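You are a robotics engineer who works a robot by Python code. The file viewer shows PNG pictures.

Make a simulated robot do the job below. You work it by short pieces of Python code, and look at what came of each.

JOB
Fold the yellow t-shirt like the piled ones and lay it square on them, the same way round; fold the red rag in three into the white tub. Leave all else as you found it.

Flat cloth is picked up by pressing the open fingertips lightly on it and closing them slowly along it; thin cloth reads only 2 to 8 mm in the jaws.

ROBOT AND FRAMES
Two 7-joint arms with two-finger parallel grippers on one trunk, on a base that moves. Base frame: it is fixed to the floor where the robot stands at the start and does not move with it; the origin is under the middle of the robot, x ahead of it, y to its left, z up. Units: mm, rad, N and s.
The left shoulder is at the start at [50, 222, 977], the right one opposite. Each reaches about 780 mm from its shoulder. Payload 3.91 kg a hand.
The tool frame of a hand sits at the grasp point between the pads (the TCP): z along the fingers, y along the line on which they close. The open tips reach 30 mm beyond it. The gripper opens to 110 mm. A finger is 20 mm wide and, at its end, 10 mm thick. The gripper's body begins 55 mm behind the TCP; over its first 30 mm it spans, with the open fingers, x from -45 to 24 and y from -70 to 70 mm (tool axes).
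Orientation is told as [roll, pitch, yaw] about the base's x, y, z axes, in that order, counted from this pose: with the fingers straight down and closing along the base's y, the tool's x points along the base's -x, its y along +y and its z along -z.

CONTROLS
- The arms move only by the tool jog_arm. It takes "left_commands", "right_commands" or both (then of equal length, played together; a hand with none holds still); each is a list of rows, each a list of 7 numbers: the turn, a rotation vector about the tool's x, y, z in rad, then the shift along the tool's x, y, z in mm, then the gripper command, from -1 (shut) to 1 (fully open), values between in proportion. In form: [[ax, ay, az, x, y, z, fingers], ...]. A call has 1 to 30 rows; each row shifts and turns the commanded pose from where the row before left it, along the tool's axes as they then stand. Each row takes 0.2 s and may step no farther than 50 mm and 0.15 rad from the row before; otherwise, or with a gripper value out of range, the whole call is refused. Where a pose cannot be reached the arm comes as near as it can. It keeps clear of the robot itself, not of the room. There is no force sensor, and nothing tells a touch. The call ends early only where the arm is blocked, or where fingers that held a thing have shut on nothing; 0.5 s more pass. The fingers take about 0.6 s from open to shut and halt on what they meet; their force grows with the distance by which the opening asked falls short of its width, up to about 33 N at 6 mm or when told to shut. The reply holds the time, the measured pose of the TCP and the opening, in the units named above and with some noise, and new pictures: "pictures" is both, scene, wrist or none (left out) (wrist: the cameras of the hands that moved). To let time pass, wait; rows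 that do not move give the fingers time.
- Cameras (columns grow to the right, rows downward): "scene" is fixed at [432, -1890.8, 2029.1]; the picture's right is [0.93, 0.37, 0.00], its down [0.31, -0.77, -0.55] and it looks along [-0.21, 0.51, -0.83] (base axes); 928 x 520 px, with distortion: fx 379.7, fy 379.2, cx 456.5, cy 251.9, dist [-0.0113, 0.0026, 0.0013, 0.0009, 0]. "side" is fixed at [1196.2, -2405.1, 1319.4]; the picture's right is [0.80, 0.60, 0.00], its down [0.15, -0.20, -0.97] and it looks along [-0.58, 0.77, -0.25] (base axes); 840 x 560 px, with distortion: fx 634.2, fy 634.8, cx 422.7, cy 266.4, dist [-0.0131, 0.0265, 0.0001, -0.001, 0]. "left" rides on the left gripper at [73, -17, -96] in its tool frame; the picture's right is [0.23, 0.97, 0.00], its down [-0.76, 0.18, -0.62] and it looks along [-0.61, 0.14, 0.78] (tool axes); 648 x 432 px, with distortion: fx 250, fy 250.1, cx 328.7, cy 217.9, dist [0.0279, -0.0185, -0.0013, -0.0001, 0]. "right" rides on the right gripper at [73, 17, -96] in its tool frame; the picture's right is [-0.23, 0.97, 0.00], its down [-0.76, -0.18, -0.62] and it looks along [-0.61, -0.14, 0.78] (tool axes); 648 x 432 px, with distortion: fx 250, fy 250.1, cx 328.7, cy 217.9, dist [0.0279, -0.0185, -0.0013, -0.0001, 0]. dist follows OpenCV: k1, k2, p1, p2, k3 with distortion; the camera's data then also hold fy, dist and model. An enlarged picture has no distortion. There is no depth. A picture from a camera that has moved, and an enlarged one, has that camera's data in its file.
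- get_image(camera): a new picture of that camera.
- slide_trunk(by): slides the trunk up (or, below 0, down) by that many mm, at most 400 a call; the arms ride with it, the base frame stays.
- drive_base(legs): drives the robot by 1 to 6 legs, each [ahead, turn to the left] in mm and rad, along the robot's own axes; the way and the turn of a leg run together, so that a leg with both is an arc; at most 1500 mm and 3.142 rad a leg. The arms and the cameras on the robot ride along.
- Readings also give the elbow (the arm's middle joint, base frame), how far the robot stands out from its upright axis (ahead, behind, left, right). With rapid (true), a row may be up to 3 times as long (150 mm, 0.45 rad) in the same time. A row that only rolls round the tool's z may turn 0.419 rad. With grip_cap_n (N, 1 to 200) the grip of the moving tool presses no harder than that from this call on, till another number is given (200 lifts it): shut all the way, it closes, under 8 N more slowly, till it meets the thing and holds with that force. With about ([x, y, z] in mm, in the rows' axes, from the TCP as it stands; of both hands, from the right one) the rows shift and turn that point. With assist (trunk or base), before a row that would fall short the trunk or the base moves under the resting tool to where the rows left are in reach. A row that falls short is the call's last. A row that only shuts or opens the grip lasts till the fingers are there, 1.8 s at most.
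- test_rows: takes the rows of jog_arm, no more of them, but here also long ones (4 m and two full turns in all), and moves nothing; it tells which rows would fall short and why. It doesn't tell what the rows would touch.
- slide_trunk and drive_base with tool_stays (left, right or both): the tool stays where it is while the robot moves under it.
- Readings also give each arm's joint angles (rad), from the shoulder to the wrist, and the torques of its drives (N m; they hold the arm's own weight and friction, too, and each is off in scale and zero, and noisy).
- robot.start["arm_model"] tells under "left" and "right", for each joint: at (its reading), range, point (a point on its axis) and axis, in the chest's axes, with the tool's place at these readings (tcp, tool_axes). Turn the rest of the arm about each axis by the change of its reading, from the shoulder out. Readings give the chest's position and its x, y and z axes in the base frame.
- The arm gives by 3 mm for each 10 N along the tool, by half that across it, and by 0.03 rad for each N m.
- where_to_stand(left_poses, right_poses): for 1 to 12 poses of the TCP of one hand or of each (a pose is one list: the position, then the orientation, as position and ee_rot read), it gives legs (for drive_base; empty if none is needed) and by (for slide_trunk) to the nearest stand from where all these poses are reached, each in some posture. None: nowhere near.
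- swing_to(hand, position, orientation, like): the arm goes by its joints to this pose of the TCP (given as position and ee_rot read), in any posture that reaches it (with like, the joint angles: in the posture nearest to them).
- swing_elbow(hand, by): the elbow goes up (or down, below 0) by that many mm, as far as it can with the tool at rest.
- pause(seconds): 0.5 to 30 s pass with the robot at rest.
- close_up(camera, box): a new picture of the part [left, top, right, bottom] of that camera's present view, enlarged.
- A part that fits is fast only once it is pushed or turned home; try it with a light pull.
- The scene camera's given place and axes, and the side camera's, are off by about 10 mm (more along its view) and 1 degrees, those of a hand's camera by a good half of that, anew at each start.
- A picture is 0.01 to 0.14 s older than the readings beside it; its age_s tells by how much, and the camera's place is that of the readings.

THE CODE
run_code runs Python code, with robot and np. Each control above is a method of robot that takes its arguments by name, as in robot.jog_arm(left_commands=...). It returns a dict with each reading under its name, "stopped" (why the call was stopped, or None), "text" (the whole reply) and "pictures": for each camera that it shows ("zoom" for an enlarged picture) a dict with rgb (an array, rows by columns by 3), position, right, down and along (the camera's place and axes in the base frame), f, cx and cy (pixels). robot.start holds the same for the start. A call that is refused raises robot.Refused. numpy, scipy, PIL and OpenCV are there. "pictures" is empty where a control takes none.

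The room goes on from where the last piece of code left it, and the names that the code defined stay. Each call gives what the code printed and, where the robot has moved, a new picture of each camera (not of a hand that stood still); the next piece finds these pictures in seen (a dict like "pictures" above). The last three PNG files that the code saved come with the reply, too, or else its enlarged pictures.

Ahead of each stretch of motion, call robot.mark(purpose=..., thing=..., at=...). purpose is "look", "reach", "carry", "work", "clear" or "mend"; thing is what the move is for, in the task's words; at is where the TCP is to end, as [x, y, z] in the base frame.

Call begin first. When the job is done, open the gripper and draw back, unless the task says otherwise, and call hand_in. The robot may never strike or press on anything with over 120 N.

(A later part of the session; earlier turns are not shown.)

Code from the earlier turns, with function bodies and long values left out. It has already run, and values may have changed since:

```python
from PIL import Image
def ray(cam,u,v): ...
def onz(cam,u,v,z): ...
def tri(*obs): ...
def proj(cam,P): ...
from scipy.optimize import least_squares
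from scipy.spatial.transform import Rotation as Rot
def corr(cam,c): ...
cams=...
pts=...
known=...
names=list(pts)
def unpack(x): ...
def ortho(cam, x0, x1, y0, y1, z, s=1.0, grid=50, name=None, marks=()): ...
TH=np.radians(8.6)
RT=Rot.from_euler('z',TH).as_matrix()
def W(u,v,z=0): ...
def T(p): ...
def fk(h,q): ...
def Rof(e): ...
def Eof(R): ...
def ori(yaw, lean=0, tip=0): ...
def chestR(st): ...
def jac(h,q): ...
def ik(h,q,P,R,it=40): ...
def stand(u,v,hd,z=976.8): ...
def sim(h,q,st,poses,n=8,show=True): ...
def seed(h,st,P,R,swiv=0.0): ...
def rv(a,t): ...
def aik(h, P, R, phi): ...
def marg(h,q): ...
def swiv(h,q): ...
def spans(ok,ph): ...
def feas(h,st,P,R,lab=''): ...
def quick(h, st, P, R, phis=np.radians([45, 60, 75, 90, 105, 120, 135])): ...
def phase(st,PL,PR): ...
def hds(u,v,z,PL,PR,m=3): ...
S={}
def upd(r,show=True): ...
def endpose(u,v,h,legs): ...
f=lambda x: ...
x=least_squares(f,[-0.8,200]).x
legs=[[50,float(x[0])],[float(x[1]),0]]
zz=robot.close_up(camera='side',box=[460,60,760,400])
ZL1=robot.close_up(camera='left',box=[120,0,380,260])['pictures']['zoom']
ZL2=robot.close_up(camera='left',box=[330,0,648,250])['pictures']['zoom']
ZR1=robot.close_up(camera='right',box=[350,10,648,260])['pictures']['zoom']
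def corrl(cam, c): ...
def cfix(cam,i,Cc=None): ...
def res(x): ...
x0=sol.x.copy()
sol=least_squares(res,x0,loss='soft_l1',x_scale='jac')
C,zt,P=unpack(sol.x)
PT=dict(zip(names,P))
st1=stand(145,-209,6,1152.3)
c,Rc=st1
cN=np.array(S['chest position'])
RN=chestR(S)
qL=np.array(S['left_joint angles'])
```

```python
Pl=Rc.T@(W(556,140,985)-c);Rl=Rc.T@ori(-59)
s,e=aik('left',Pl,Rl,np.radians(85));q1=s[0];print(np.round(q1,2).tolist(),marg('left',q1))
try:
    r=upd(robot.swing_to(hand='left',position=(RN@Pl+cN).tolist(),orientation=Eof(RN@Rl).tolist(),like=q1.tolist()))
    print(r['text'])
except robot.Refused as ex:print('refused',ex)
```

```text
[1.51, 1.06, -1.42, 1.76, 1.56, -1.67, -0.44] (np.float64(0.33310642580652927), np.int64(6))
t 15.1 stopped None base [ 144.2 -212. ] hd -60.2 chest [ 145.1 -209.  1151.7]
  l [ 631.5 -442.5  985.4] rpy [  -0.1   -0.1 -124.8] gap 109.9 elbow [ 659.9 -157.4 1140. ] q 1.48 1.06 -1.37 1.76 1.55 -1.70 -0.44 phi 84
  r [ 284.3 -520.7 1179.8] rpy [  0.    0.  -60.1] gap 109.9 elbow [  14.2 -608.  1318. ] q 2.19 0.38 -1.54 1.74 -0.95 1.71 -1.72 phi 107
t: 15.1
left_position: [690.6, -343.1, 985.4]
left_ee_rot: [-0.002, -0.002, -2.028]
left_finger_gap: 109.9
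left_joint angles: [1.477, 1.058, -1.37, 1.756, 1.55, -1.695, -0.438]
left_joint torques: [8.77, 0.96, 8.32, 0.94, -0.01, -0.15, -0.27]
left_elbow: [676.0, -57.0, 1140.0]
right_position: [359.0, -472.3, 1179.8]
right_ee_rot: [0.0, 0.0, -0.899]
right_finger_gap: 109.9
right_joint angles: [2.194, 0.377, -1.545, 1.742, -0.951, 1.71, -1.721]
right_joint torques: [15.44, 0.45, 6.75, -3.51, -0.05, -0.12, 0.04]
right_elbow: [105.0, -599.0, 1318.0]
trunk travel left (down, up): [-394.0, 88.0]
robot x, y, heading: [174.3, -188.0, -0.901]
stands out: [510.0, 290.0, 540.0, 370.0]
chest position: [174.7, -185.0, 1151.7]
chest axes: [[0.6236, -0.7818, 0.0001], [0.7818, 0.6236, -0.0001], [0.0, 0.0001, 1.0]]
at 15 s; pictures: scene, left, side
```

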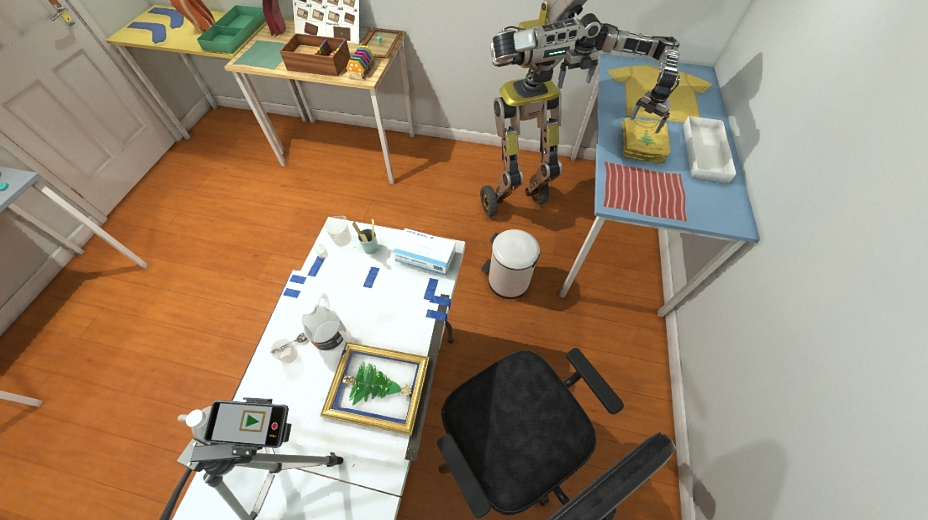

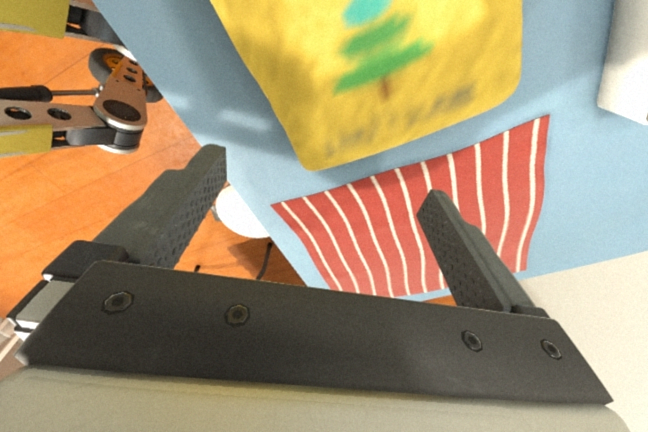

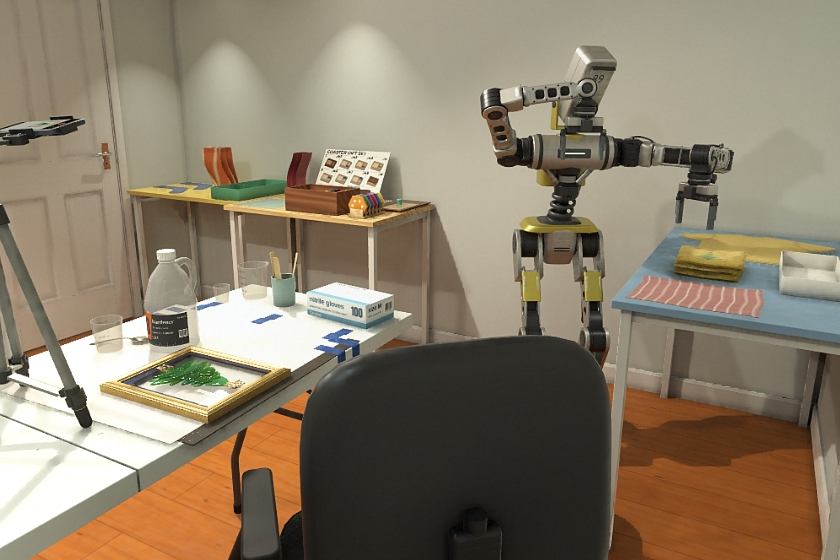

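```python
from scipy.interpolate import PchipInterpolator, CubicSpline
from scipy.spatial.transform import Slerp
CMD={};GAP={'left':110.,'right':110.}
def sync():
    for h in('left','right'):CMD[h]=(np.array(S[h+'_position'],float),Rof(S[h+'_ee_rot']))
def rows_of(h,poses,start=None):
    p,R=start or CMD[h];out=[]
    for P,Rn,g in poses:
        out.append([float(a) for a in np.r_[Rot.from_matrix(R.T@Rn).as_rotvec(),R.T@(P-p),np.clip(g/55-1,-1,1)]]);p,R=P,Rn
    return out
def path(h,wps,n,ease=0.6,ts=None,start=None):
    # wps: [(uvz, R or None, gap or None)], table frame; smooth curve through them in n rows
    p,R=start or CMD[h];Ps=[T(p)];Rs=[R];Gs=[GAP[h]]
    for P,Rn,g in wps:
        Ps.append(np.array(P,float));Rs.append(Rs[-1] if Rn is None else Rn);Gs.append(Gs[-1] if g is None else g)
    Ps=np.array(Ps)
    if ts is None:
        d=np.r_[0,np.cumsum(np.linalg.norm(np.diff(Ps,axis=0),axis=1)+1e-3)];ts=d/d[-1]
    else:ts=np.r_[0,ts]
    s=np.arange(1,n+1)/n;s=np.clip((1-ease)*s+ease*(0.5-0.5*np.cos(np.pi*s)),0,1)
    PP=PchipInterpolator(ts,Ps)(s);RR=Slerp(ts,Rot.from_matrix(Rs))(s).as_matrix();GG=np.interp(s,ts,Gs)
    return[(W(*a),b,c) for a,b,c in zip(PP,RR,GG)]
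def play(L=None,R=None,test=True,dry=False,show=True,**kw):
    a={}
    if L:a['left_commands']=rows_of('left',L)
    if R:a['right_commands']=rows_of('right',R)
    if test or dry:
        t=robot.test_rows(**a)['text']
        if dry or 'short' in t:print('TEST:',t);return None
    r=upd(robot.jog_arm(**a,**kw),show)
    for h,X in(('left',L),('right',R)):
        if X:CMD[h]=(X[-1][0],X[-1][1]);GAP[h]=X[-1][2]
    if r['stopped']:print(r['text']);sync()
    return r
def drive(legs,**kw):
    r=upd(robot.drive_base(legs=legs,**kw));sync();return r
def turn_to(hd,**kw):return drive([[0,float(np.radians(hd)+TH-S['robot x, y, heading'][2])]],**kw)
turn_to(6)
ZT=799.3
# near sleeve: cuff from A (top) to B; pinch 42% down the cuff
A=T(PT['slvNT'])[:2];B=T(PT['slvNB'])[:2];tc=(B-A)/np.linalg.norm(B-A);nin=np.array([-tc[1],tc[0]]);print(nin,np.degrees(np.arctan2(nin[1],nin[0])))
G0=44
eL=A+0.42*(B-A);gL=eL+nin*(G0/2-2)
gR=np.array([613.5+G0/2-2,-146])
print(gL,gR)
Lp=path('left',[((*gL,880),ori(-59),G0)],16)
Rp=path('right',[((gR[0]-30,gR[1],990),ori(-70),G0),((*gR,880),ori(-90),G0)],16,ts=[0.68,1])
play(Lp,Rp)
```

```text
t 18.5 stopped None base [ 145.7 -211.5] hd 6.6 chest [ 144.9 -208.9 1151.7]
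  l [552.8 144.2 984.5] rpy [ -0.1  -0.1 -58.1] gap 109.9 elbow [ 302.9  283.9 1140. ] q 1.47 1.06 -1.37 1.76 1.55 -1.69 -0.44 phi 84
  r [ 486.3 -204.5 1179.4] rpy [0.  0.  6.5] gap 109.9 elbow [ 459.3 -487.2 1318. ] q 2.19 0.38 -1.54 1.74 -0.95 1.71 -1.72 phi 107
[0.9 0.5] 31.259040825137177
[556.5 182.3] [ 633.5 -146. ]
Traceback (most recent call last):
  File "code18", line 48, in <module>
    play(Lp,Rp)
    ~~~~^^^^^^^
  File "code18", line 30, in play
    r=upd(robot.jog_arm(**a,**kw),show)
          ~~~~~~~~~~~~~^^^^^^^^^^
Refused: row 7 steps farther than a row can; nothing moved
at 19 s; pictures: scene, right, left, side
```

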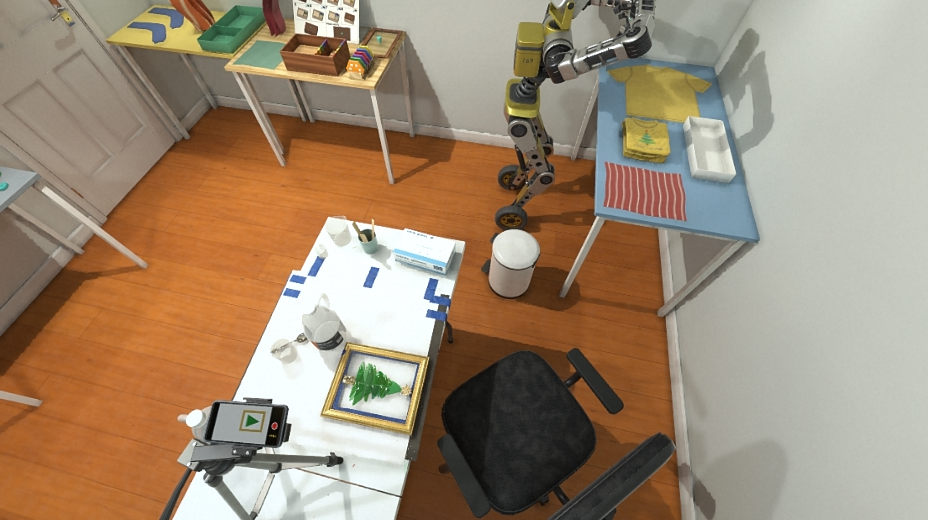

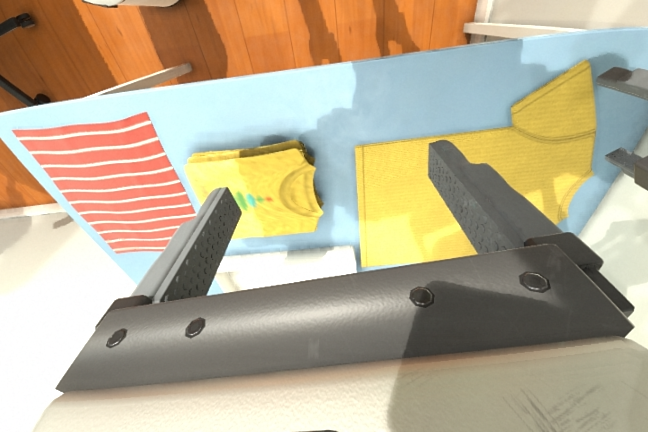

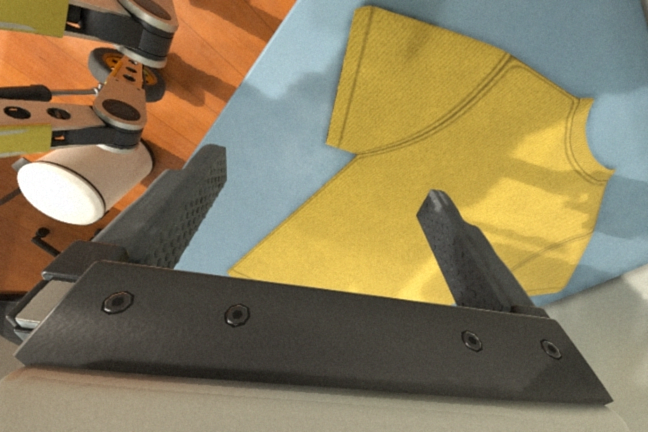

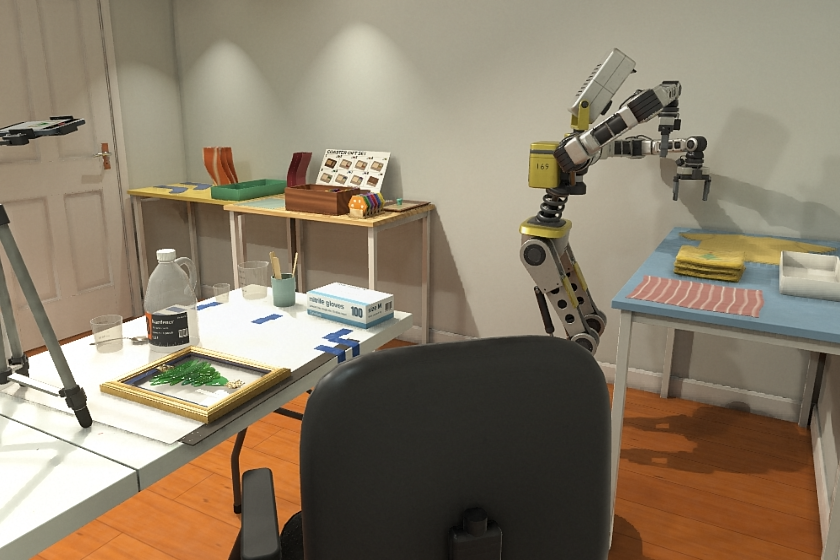

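```python
cl=cfix(seen['left'],2);cr=cfix(seen['right'],3)
print('L',[T(onz(cl,u,v,803))[:2] for u,v in[(360,6),(327,143),(356,155),(228,272),(592,98),(613,170)]])
print('R',[T(onz(cr,u,v,803))[:2] for u,v in[(355,146),(587,59),(511,107),(361,266)]])
Lp=path('left',[((*gL,880),ori(-59),G0)],18)
Rp=path('right',[((gR[0]-25,gR[1],980),ori(-62),G0),((*gR,880),ori(-90),G0)],18,ts=[0.68,1],ease=0.5)
play(Lp,Rp)
```

```text
L [array([514.7, 217.9]), array([577. , 115.7]), array([611. , 129.2]), array([ 616.6, -161.7]), array([734.5, 337.3]), array([847.8, 335.7])]
R [array([ 615. , -164.2]), array([514.3, 213. ]), array([577.2, 113.5]), array([ 972.2, -164.8])]
t 22.6 stopped None base [ 145.7 -211.5] hd 6.6 chest [ 144.9 -208.7 1151.2]
  l [556.  183.1 879.8] rpy [ -0.1  -0.2 -58.9] gap 44.4 elbow [ 289.2  287.  1107. ] q 1.27 1.09 -1.43 1.64 1.42 -1.45 -0.59 phi 89
  r [ 633.7 -145.5  880.3] rpy [  0.   -0.1 -90. ] gap 44.0 elbow [ 513.6 -382.1 1182. ] q 1.71 0.03 -2.10 1.20 -1.23 1.15 -0.40 phi 120
at 23 s; pictures: scene, right, left, side
```

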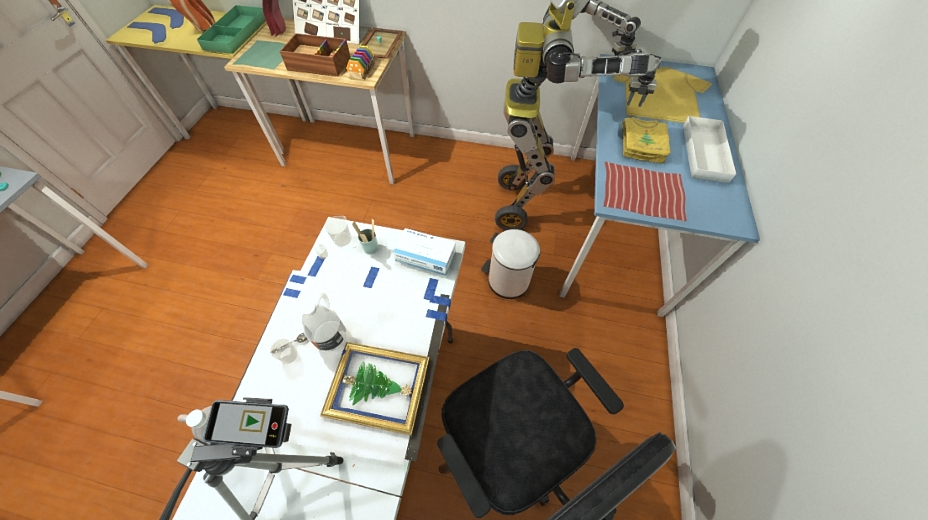

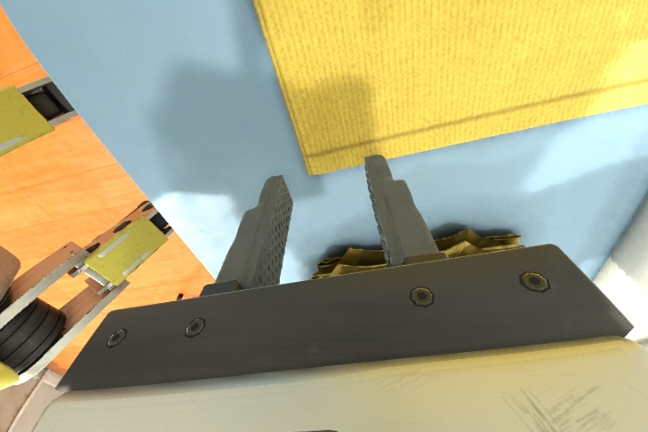

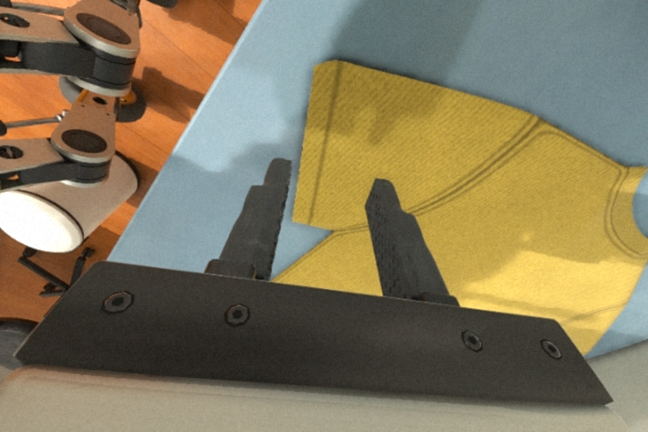

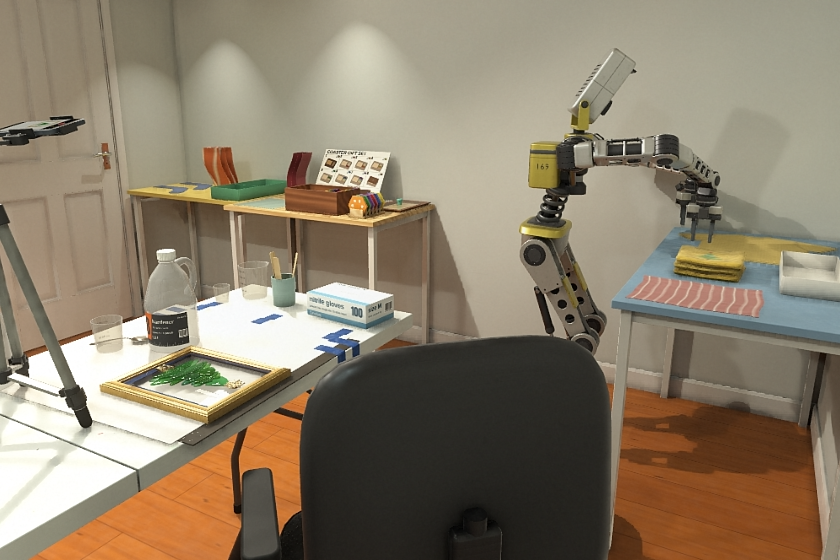

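```python
cl=cfix(seen['left'],2);cr=cfix(seen['right'],3)
print('L',[T(onz(cl,u,v,803))[:2] for u,v in[(315,66),(333,60),(292,221),(332,231)]],'R',T(onz(cr,309,175,803))[:2])
def force(h,tau0):
    q=np.array(S[h+'_joint angles']);J=jac(h,q)[3];J=np.vstack([J[:3]/1000,J[3:]/200])
    dt=np.array(S[h+'_joint torques'])-tau0
    F=np.linalg.lstsq(J[:3].T,-dt,rcond=None)[0];return T(chestR(S)@F)
def hold(h,uvz=None,R=None,g=None):
    return(CMD[h][0] if uvz is None else W(*uvz),CMD[h][1] if R is None else R,GAP[h] if g is None else g)
play(path('left',[((*gL,835),None,None)],5),path('right',[((*gR,835),None,None)],5),show=False)
t0={h:np.array(S[h+'_joint torques']) for h in('left','right')}
def rep():
    print(' | '.join('%s cmd %.1f z %.1f F %s'%(h[0],CMD[h][0][2],S[h+'_position'][2],force(h,t0[h])) for h in('left','right')))
rep()
for z in(831.5,829.5):
    play([hold('left',(*gL,z))],[hold('right',(*gR,z))],show=False,test=False);rep()
```

```text
L [array([514. , 213.6]), array([519.4, 222.8]), array([577.1, 113.8]), array([610.4, 129.6])] R [ 613.9 -163.7]
l cmd 835.0 z 834.7 F [0. 0. 0.] | r cmd 835.0 z 834.6 F [0. 0. 0.]
l cmd 831.5 z 832.7 F [-0.5  0.4  2.6] | r cmd 831.5 z 832.9 F [0.1 1.1 2.5]
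l cmd 829.5 z 832.2 F [-1.9  0.6  7.1] | r cmd 829.5 z 832.4 F [-2.6 -1.6 10.5]
at 25 s; pictures: scene, right, left, side
```

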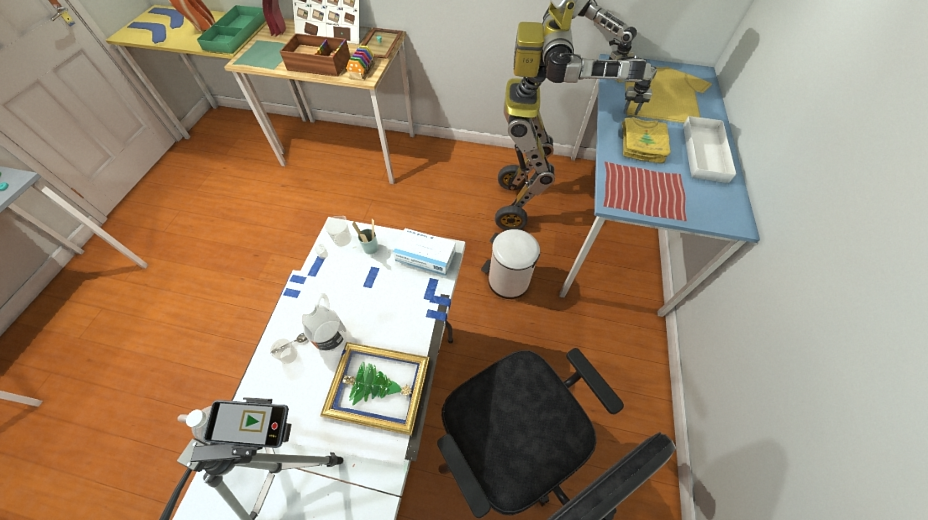

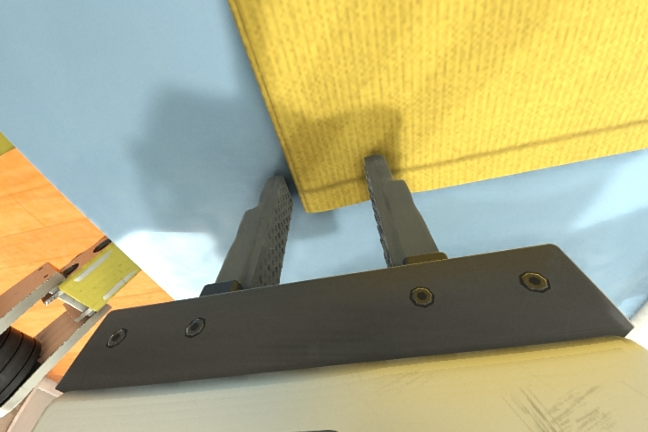

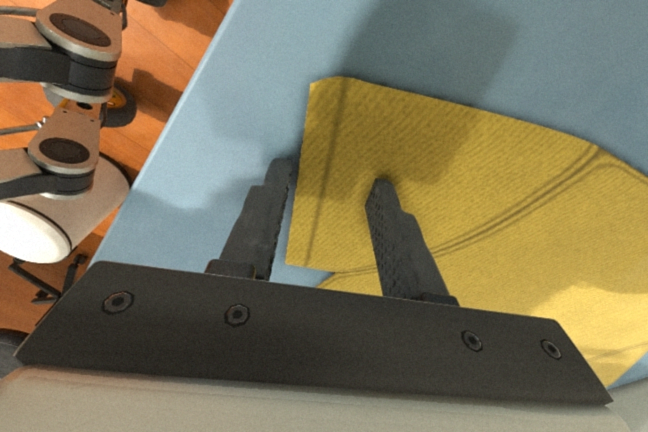

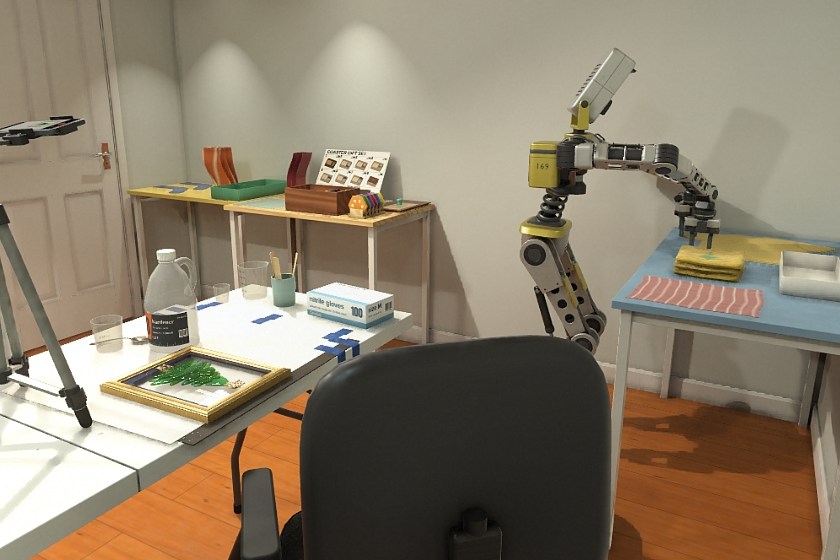

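```python
robot.close_up(camera='right',box=[240,120,420,240]);robot.close_up(camera='left',box=[240,120,420,240]);robot.close_up(camera='side',box=[660,205,760,270])
```

```text
at 25 s; pictures: 042_zoom.png, 043_zoom.png, 044_zoom.png
```

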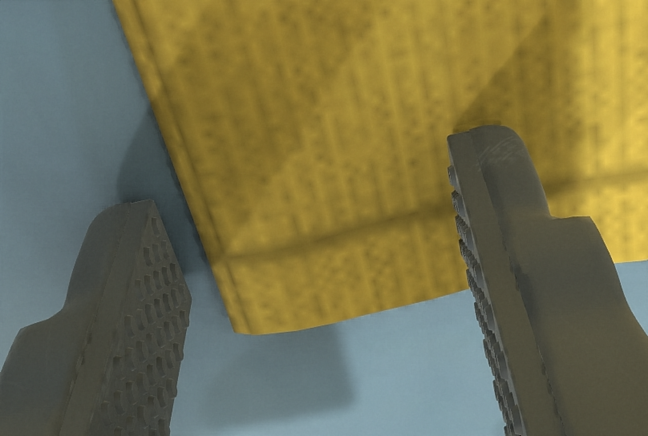

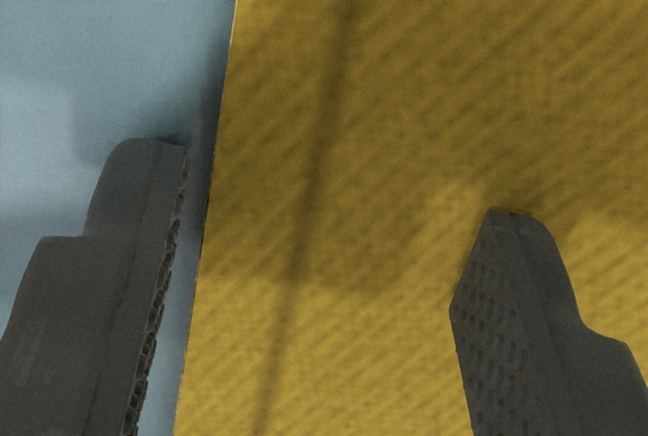

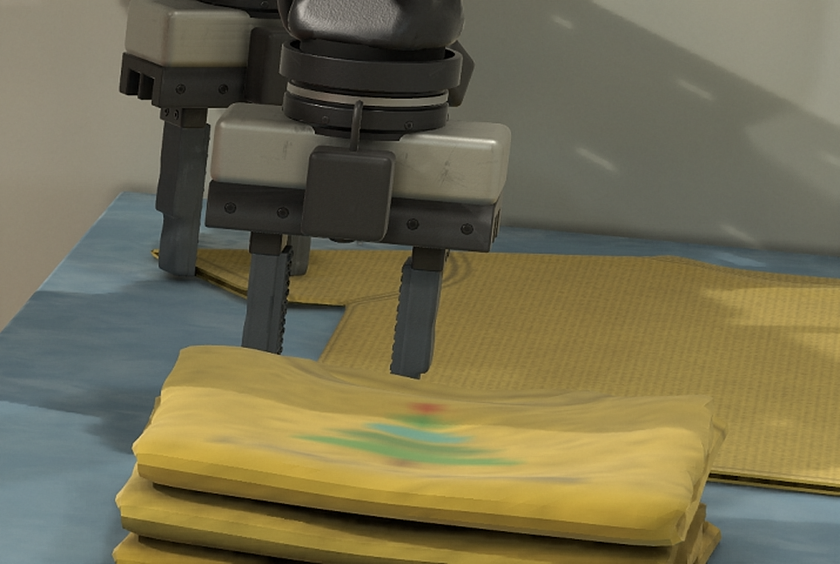

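```python
def pinch(h,dirn,z,keep=1.0,n=8,gend=5):
    # close slowly; the finger on the side dirn stays where it is (keep=1) or both move (keep=0)
    p=T(CMD[h][0]);g0=GAP[h];out=[]
    for g in np.linspace(g0,gend,n+1)[1:]:
        q=p[:2]+np.array(dirn)*keep*(g0-g)/2;out.append((W(*q,z),CMD[h][1],g))
    out+=[(out[-1][0],CMD[h][1],0)]*2
    return out
play(pinch('left',nin,830.8),pinch('right',[1,0],830.8));rep()
robot.close_up(camera='right',box=[220,90,440,260]);robot.close_up(camera='left',box=[220,90,440,260]);robot.close_up(camera='side',box=[660,205,760,270])
```

```text
t 27.6 stopped None base [ 145.7 -211.5] hd 6.6 chest [ 144.4 -209.  1152.5]
  l [572.2 191.9 832.5] rpy [  0.4   0.  -59.2] gap 3.7 elbow [ 304.8  276.5 1092. ] q 1.21 1.01 -1.48 1.49 1.39 -1.33 -0.65 phi 92
  r [ 652.2 -145.3  832.6] rpy [  0.   -0.1 -90.1] gap 3.7 elbow [ 512.1 -365.7 1143. ] q 1.57 -0.02 -2.12 1.02 -1.26 1.12 -0.49 phi 118
l cmd 830.8 z 832.5 F [-1.3 -1.3  3.2] | r cmd 830.8 z 832.6 F [-0.7  0.5  4.5]
at 28 s; pictures: scene, right, left, side, 047_zoom.png, 048_zoom.png, 049_zoom.png
```

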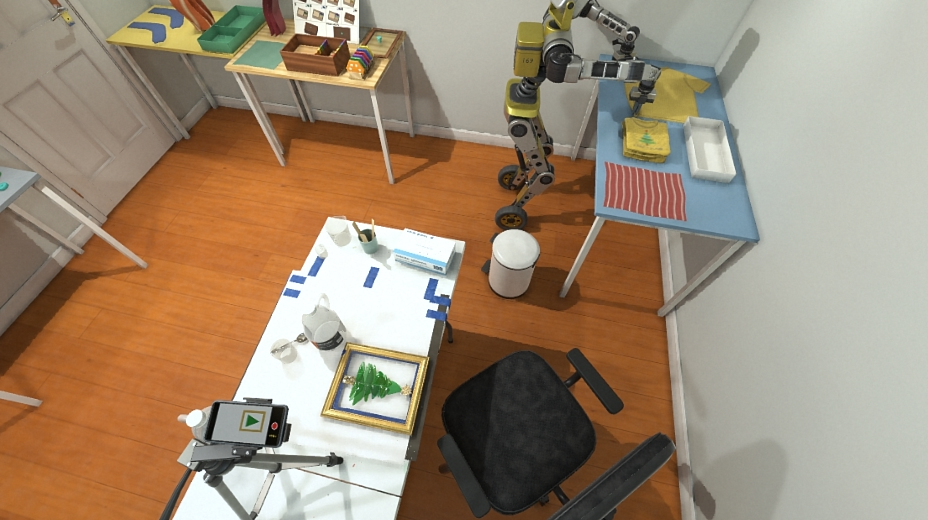

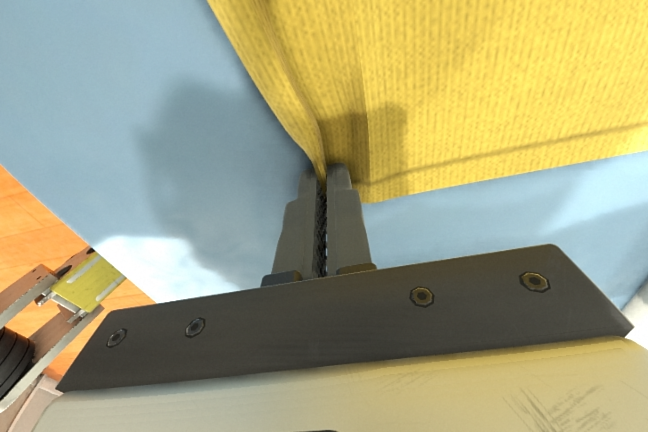

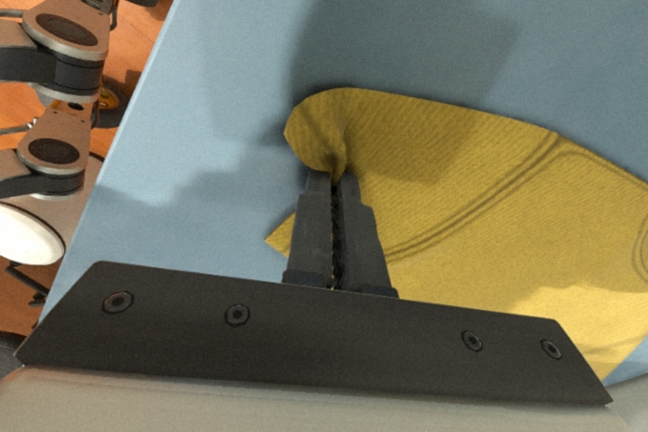

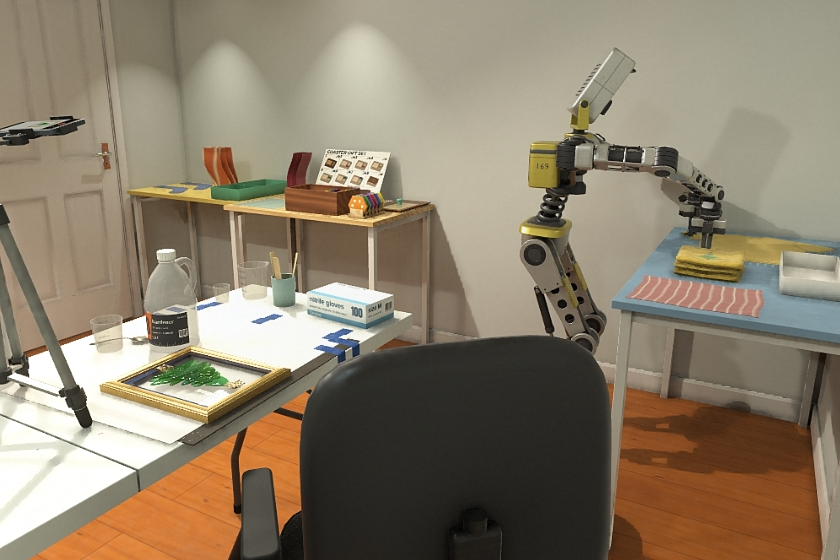

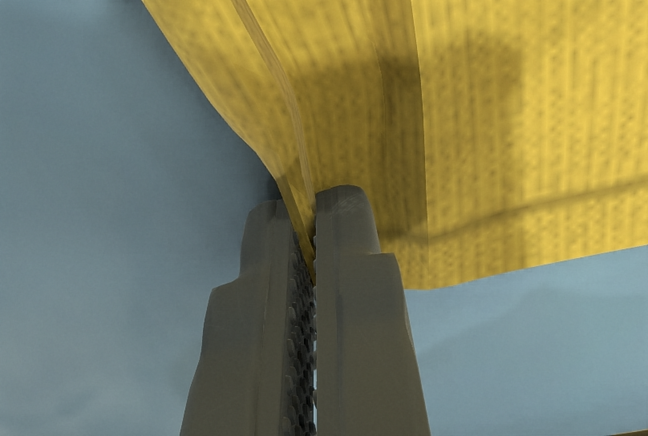

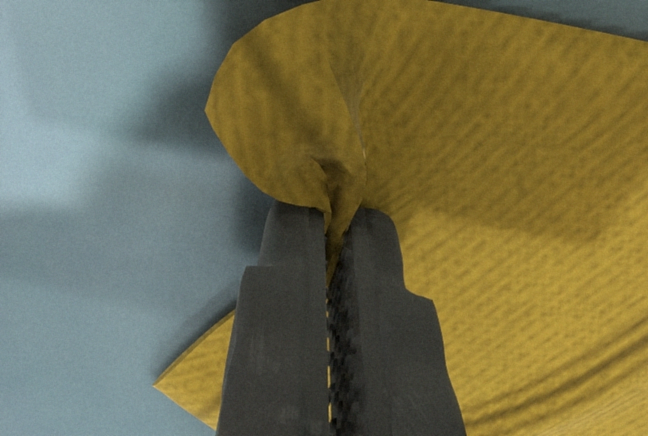

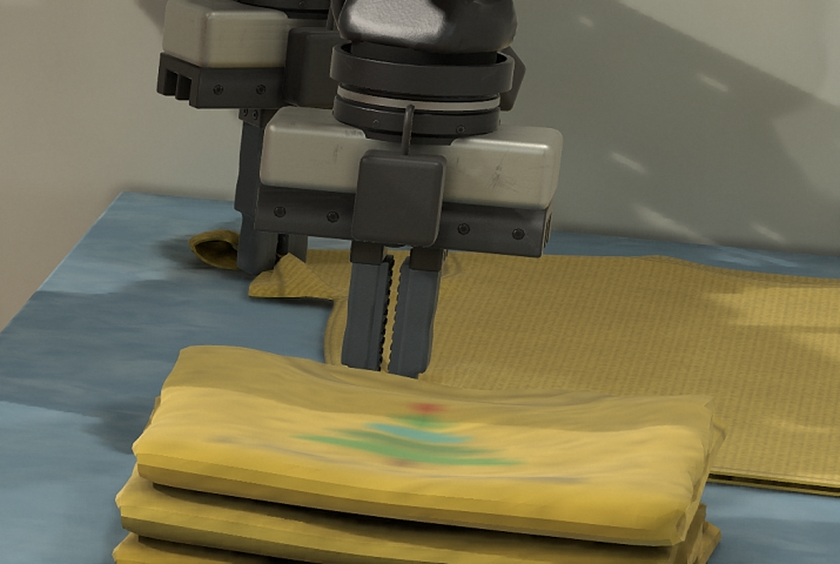

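```python
robot.mark(purpose='work',thing='yellow t-shirt',at=W(672,192,840).tolist())
pL=T(CMD['left'][0]);pR=T(CMD['right'][0]);print(pL,pR)
Lp=path('left',[((pL[0]-12,pL[1],852),None,None),((pL[0]-60,pL[1],872),None,None),((pL[0]-150,pL[1],878),None,None)],14)
Rp=path('right',[((pR[0]-12,pR[1],852),None,None),((pR[0]-60,pR[1],872),None,None),((pR[0]-150,pR[1],878),None,None)],14)
play(Lp,Rp)
def plan(box=(590,50,730,180),z=803,name='p.png',u0=400,u1=1120,v0=-300,v1=400,s=1.3,marks=()):
    Z=cfix(robot.close_up(camera='scene',box=list(box))['pictures']['zoom'],0)
    orthoT(Z,u0,u1,v0,v1,z,s,name=name,marks=marks);return Z
def orthoT(cam,u0,u1,v0,v1,z,s=1.0,grid=50,name=None,marks=()):
    cam=dict(cam)
    for k in('position','right','down','along'):cam[k]=T(cam[k])
    return ortho(cam,u0,u1,v0,v1,z,s,grid,name,marks)
Zp=plan()
Image.fromarray(Zp['rgb']).save('z.png')
Image.fromarray(robot.close_up(camera='side',box=[630,190,840,300])['pictures']['zoom']['rgb']).save('zs.png')
```

```text
[573.1 192.5 830.8] [ 653.  -146.   830.8]
t 30.8 stopped None base [ 145.7 -211.5] hd 6.6 chest [ 144.8 -208.7 1150.6]
  l [422.3 192.  878.1] rpy [ -0.1   0.2 -58.8] gap 3.7 elbow [ 172.2  315.8 1137. ] q 1.16 1.51 -1.45 2.13 1.39 -1.35 -0.50 phi 97
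  r [ 502.  -145.3  877.9] rpy [  0.   -0.2 -90.1] gap 3.3 elbow [ 507.6 -388.3 1223. ] q 1.85 0.05 -2.14 1.75 -1.36 0.99 0.10 phi 124
at 31 s; pictures: scene, right, left, side, p.png, z.png, zs.png
```

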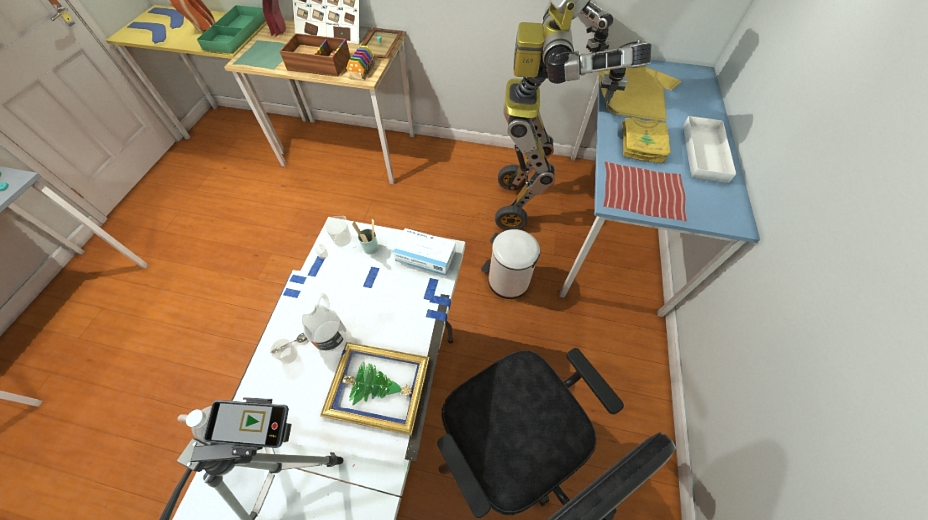

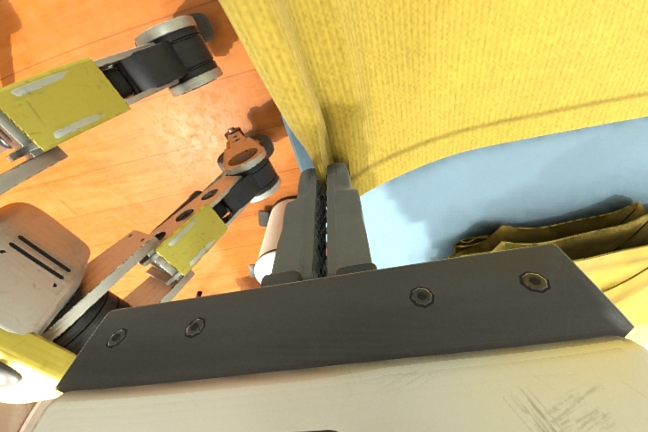

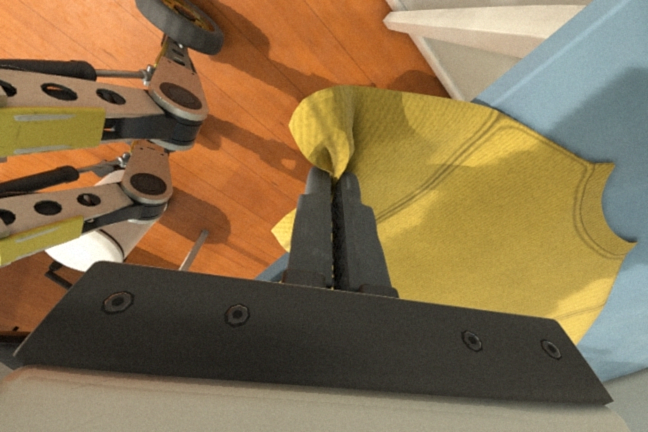

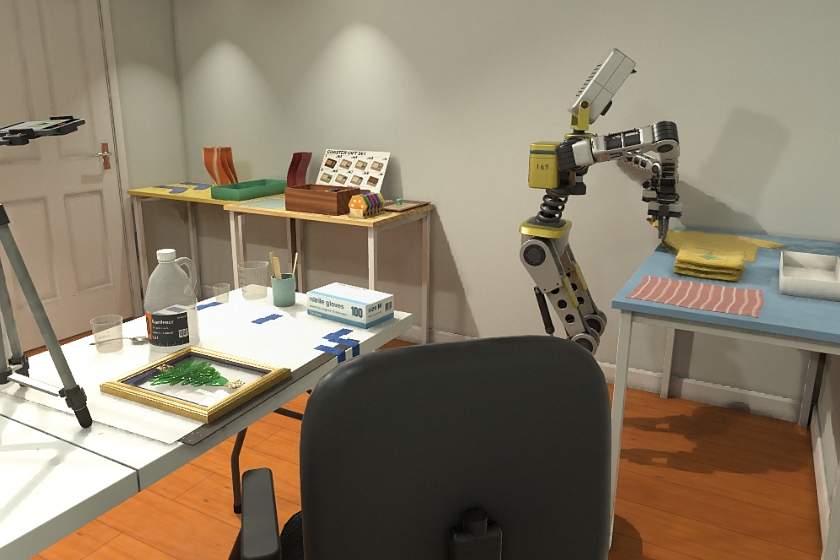

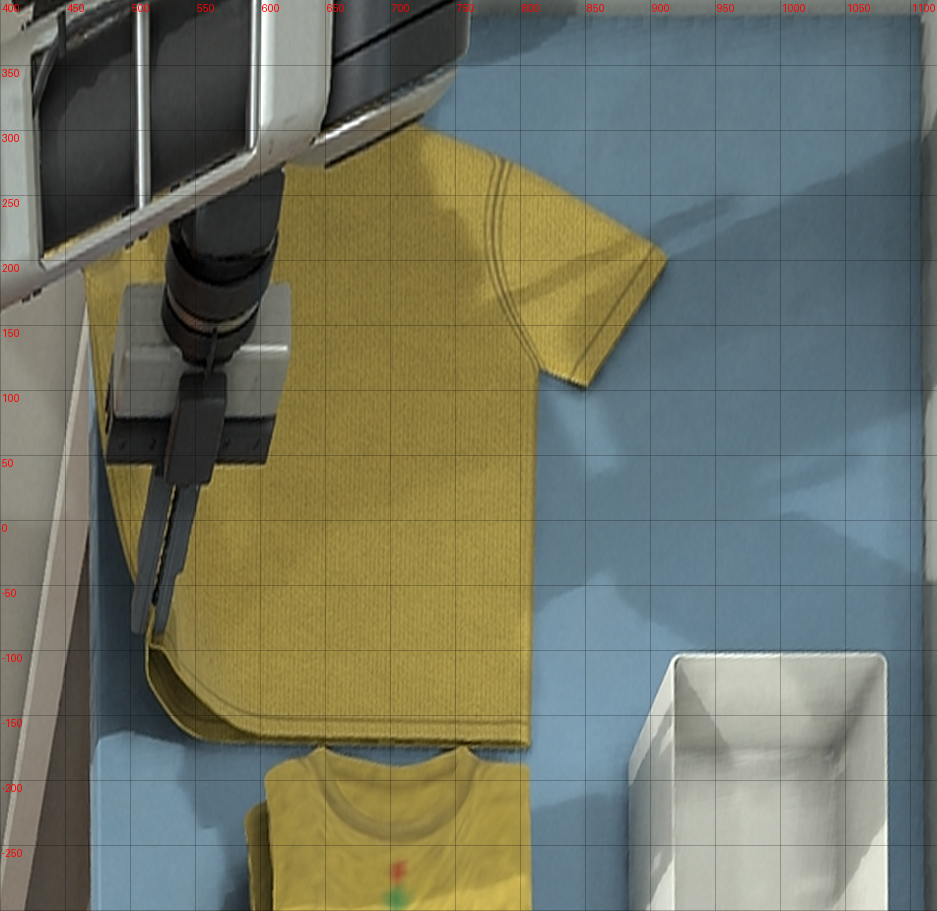

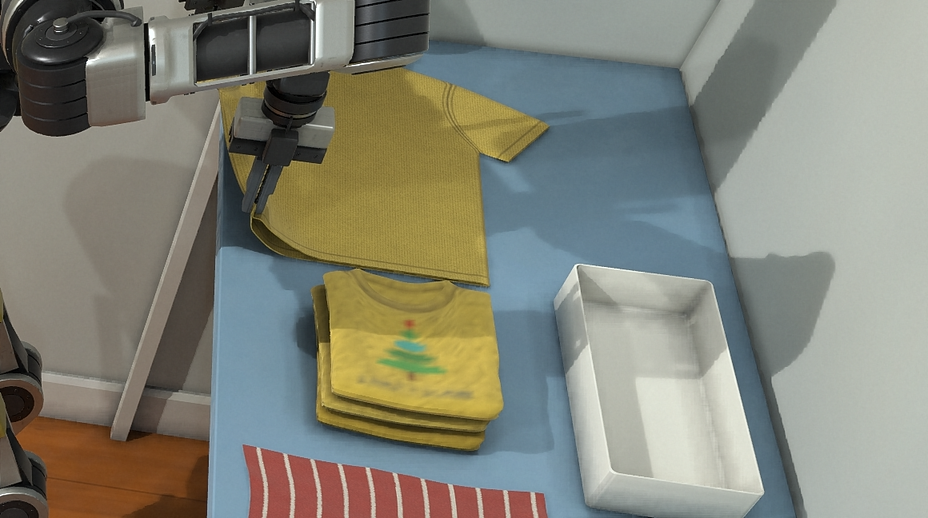

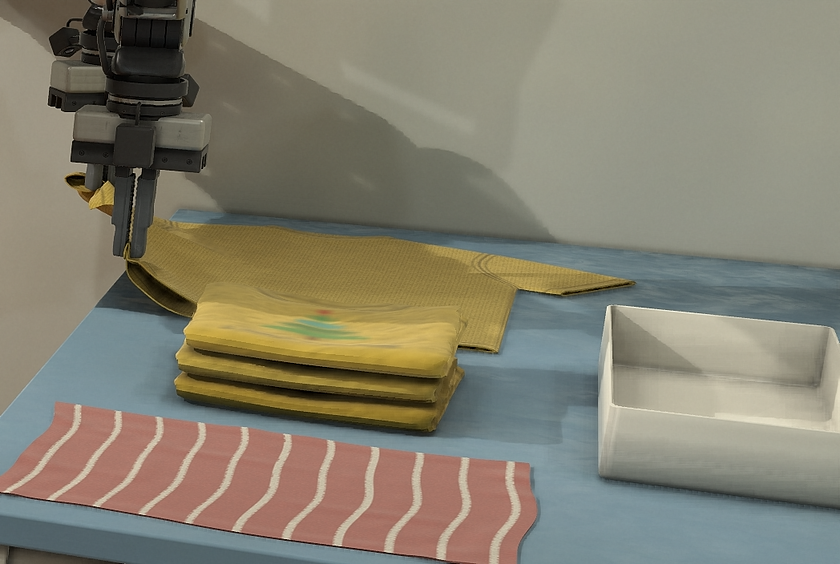

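```python
Lp=path('left',[((470,191,912),ori(-72),None),((540,189,928),ori(-91),None),((620,187,895),ori(-113),None),((660,186.5,848),ori(-123),None)],20,ts=[.22,.48,.78,1])
Rp=path('right',[((515,-147,882),None,None),((535,-149,884),None,None),((562,-151,870),None,None),((575,-151.5,848),ori(-91),None)],20,ts=[.22,.48,.78,1])
play(Lp,Rp)
def views(box=(590,50,730,180),sbox=(630,190,840,300),**k):
    global Zp,Zs
    Zp=plan(box,**k);Image.fromarray(Zp['rgb']).save('z.png')
    Zs=cfix(robot.close_up(camera='side',box=list(sbox))['pictures']['zoom'],1);Image.fromarray(Zs['rgb']).save('zs.png')
views(box=(590,50,700,150),sbox=(650,205,790,285),u0=450,u1=950,s=1.4)
```

```text
t 35.4 stopped None base [ 145.7 -211.5] hd 6.6 chest [ 144.8 -208.7 1151.3]
  l [659.1 186.6 847.2] rpy [   0.     0.  -123.1] gap 3.7 elbow [ 376.3  221.2 1086. ] q 1.28 0.71 -1.43 1.02 1.41 -1.41 -1.96 phi 87
  r [ 574.9 -151.3  848.1] rpy [ -0.1  -0.2 -91.1] gap 3.3 elbow [ 514.3 -391.3 1186. ] q 1.73 0.06 -2.17 1.47 -1.32 1.02 -0.15 phi 122
at 35 s; pictures: scene, right, left, side, p.png, z.png, zs.png
```

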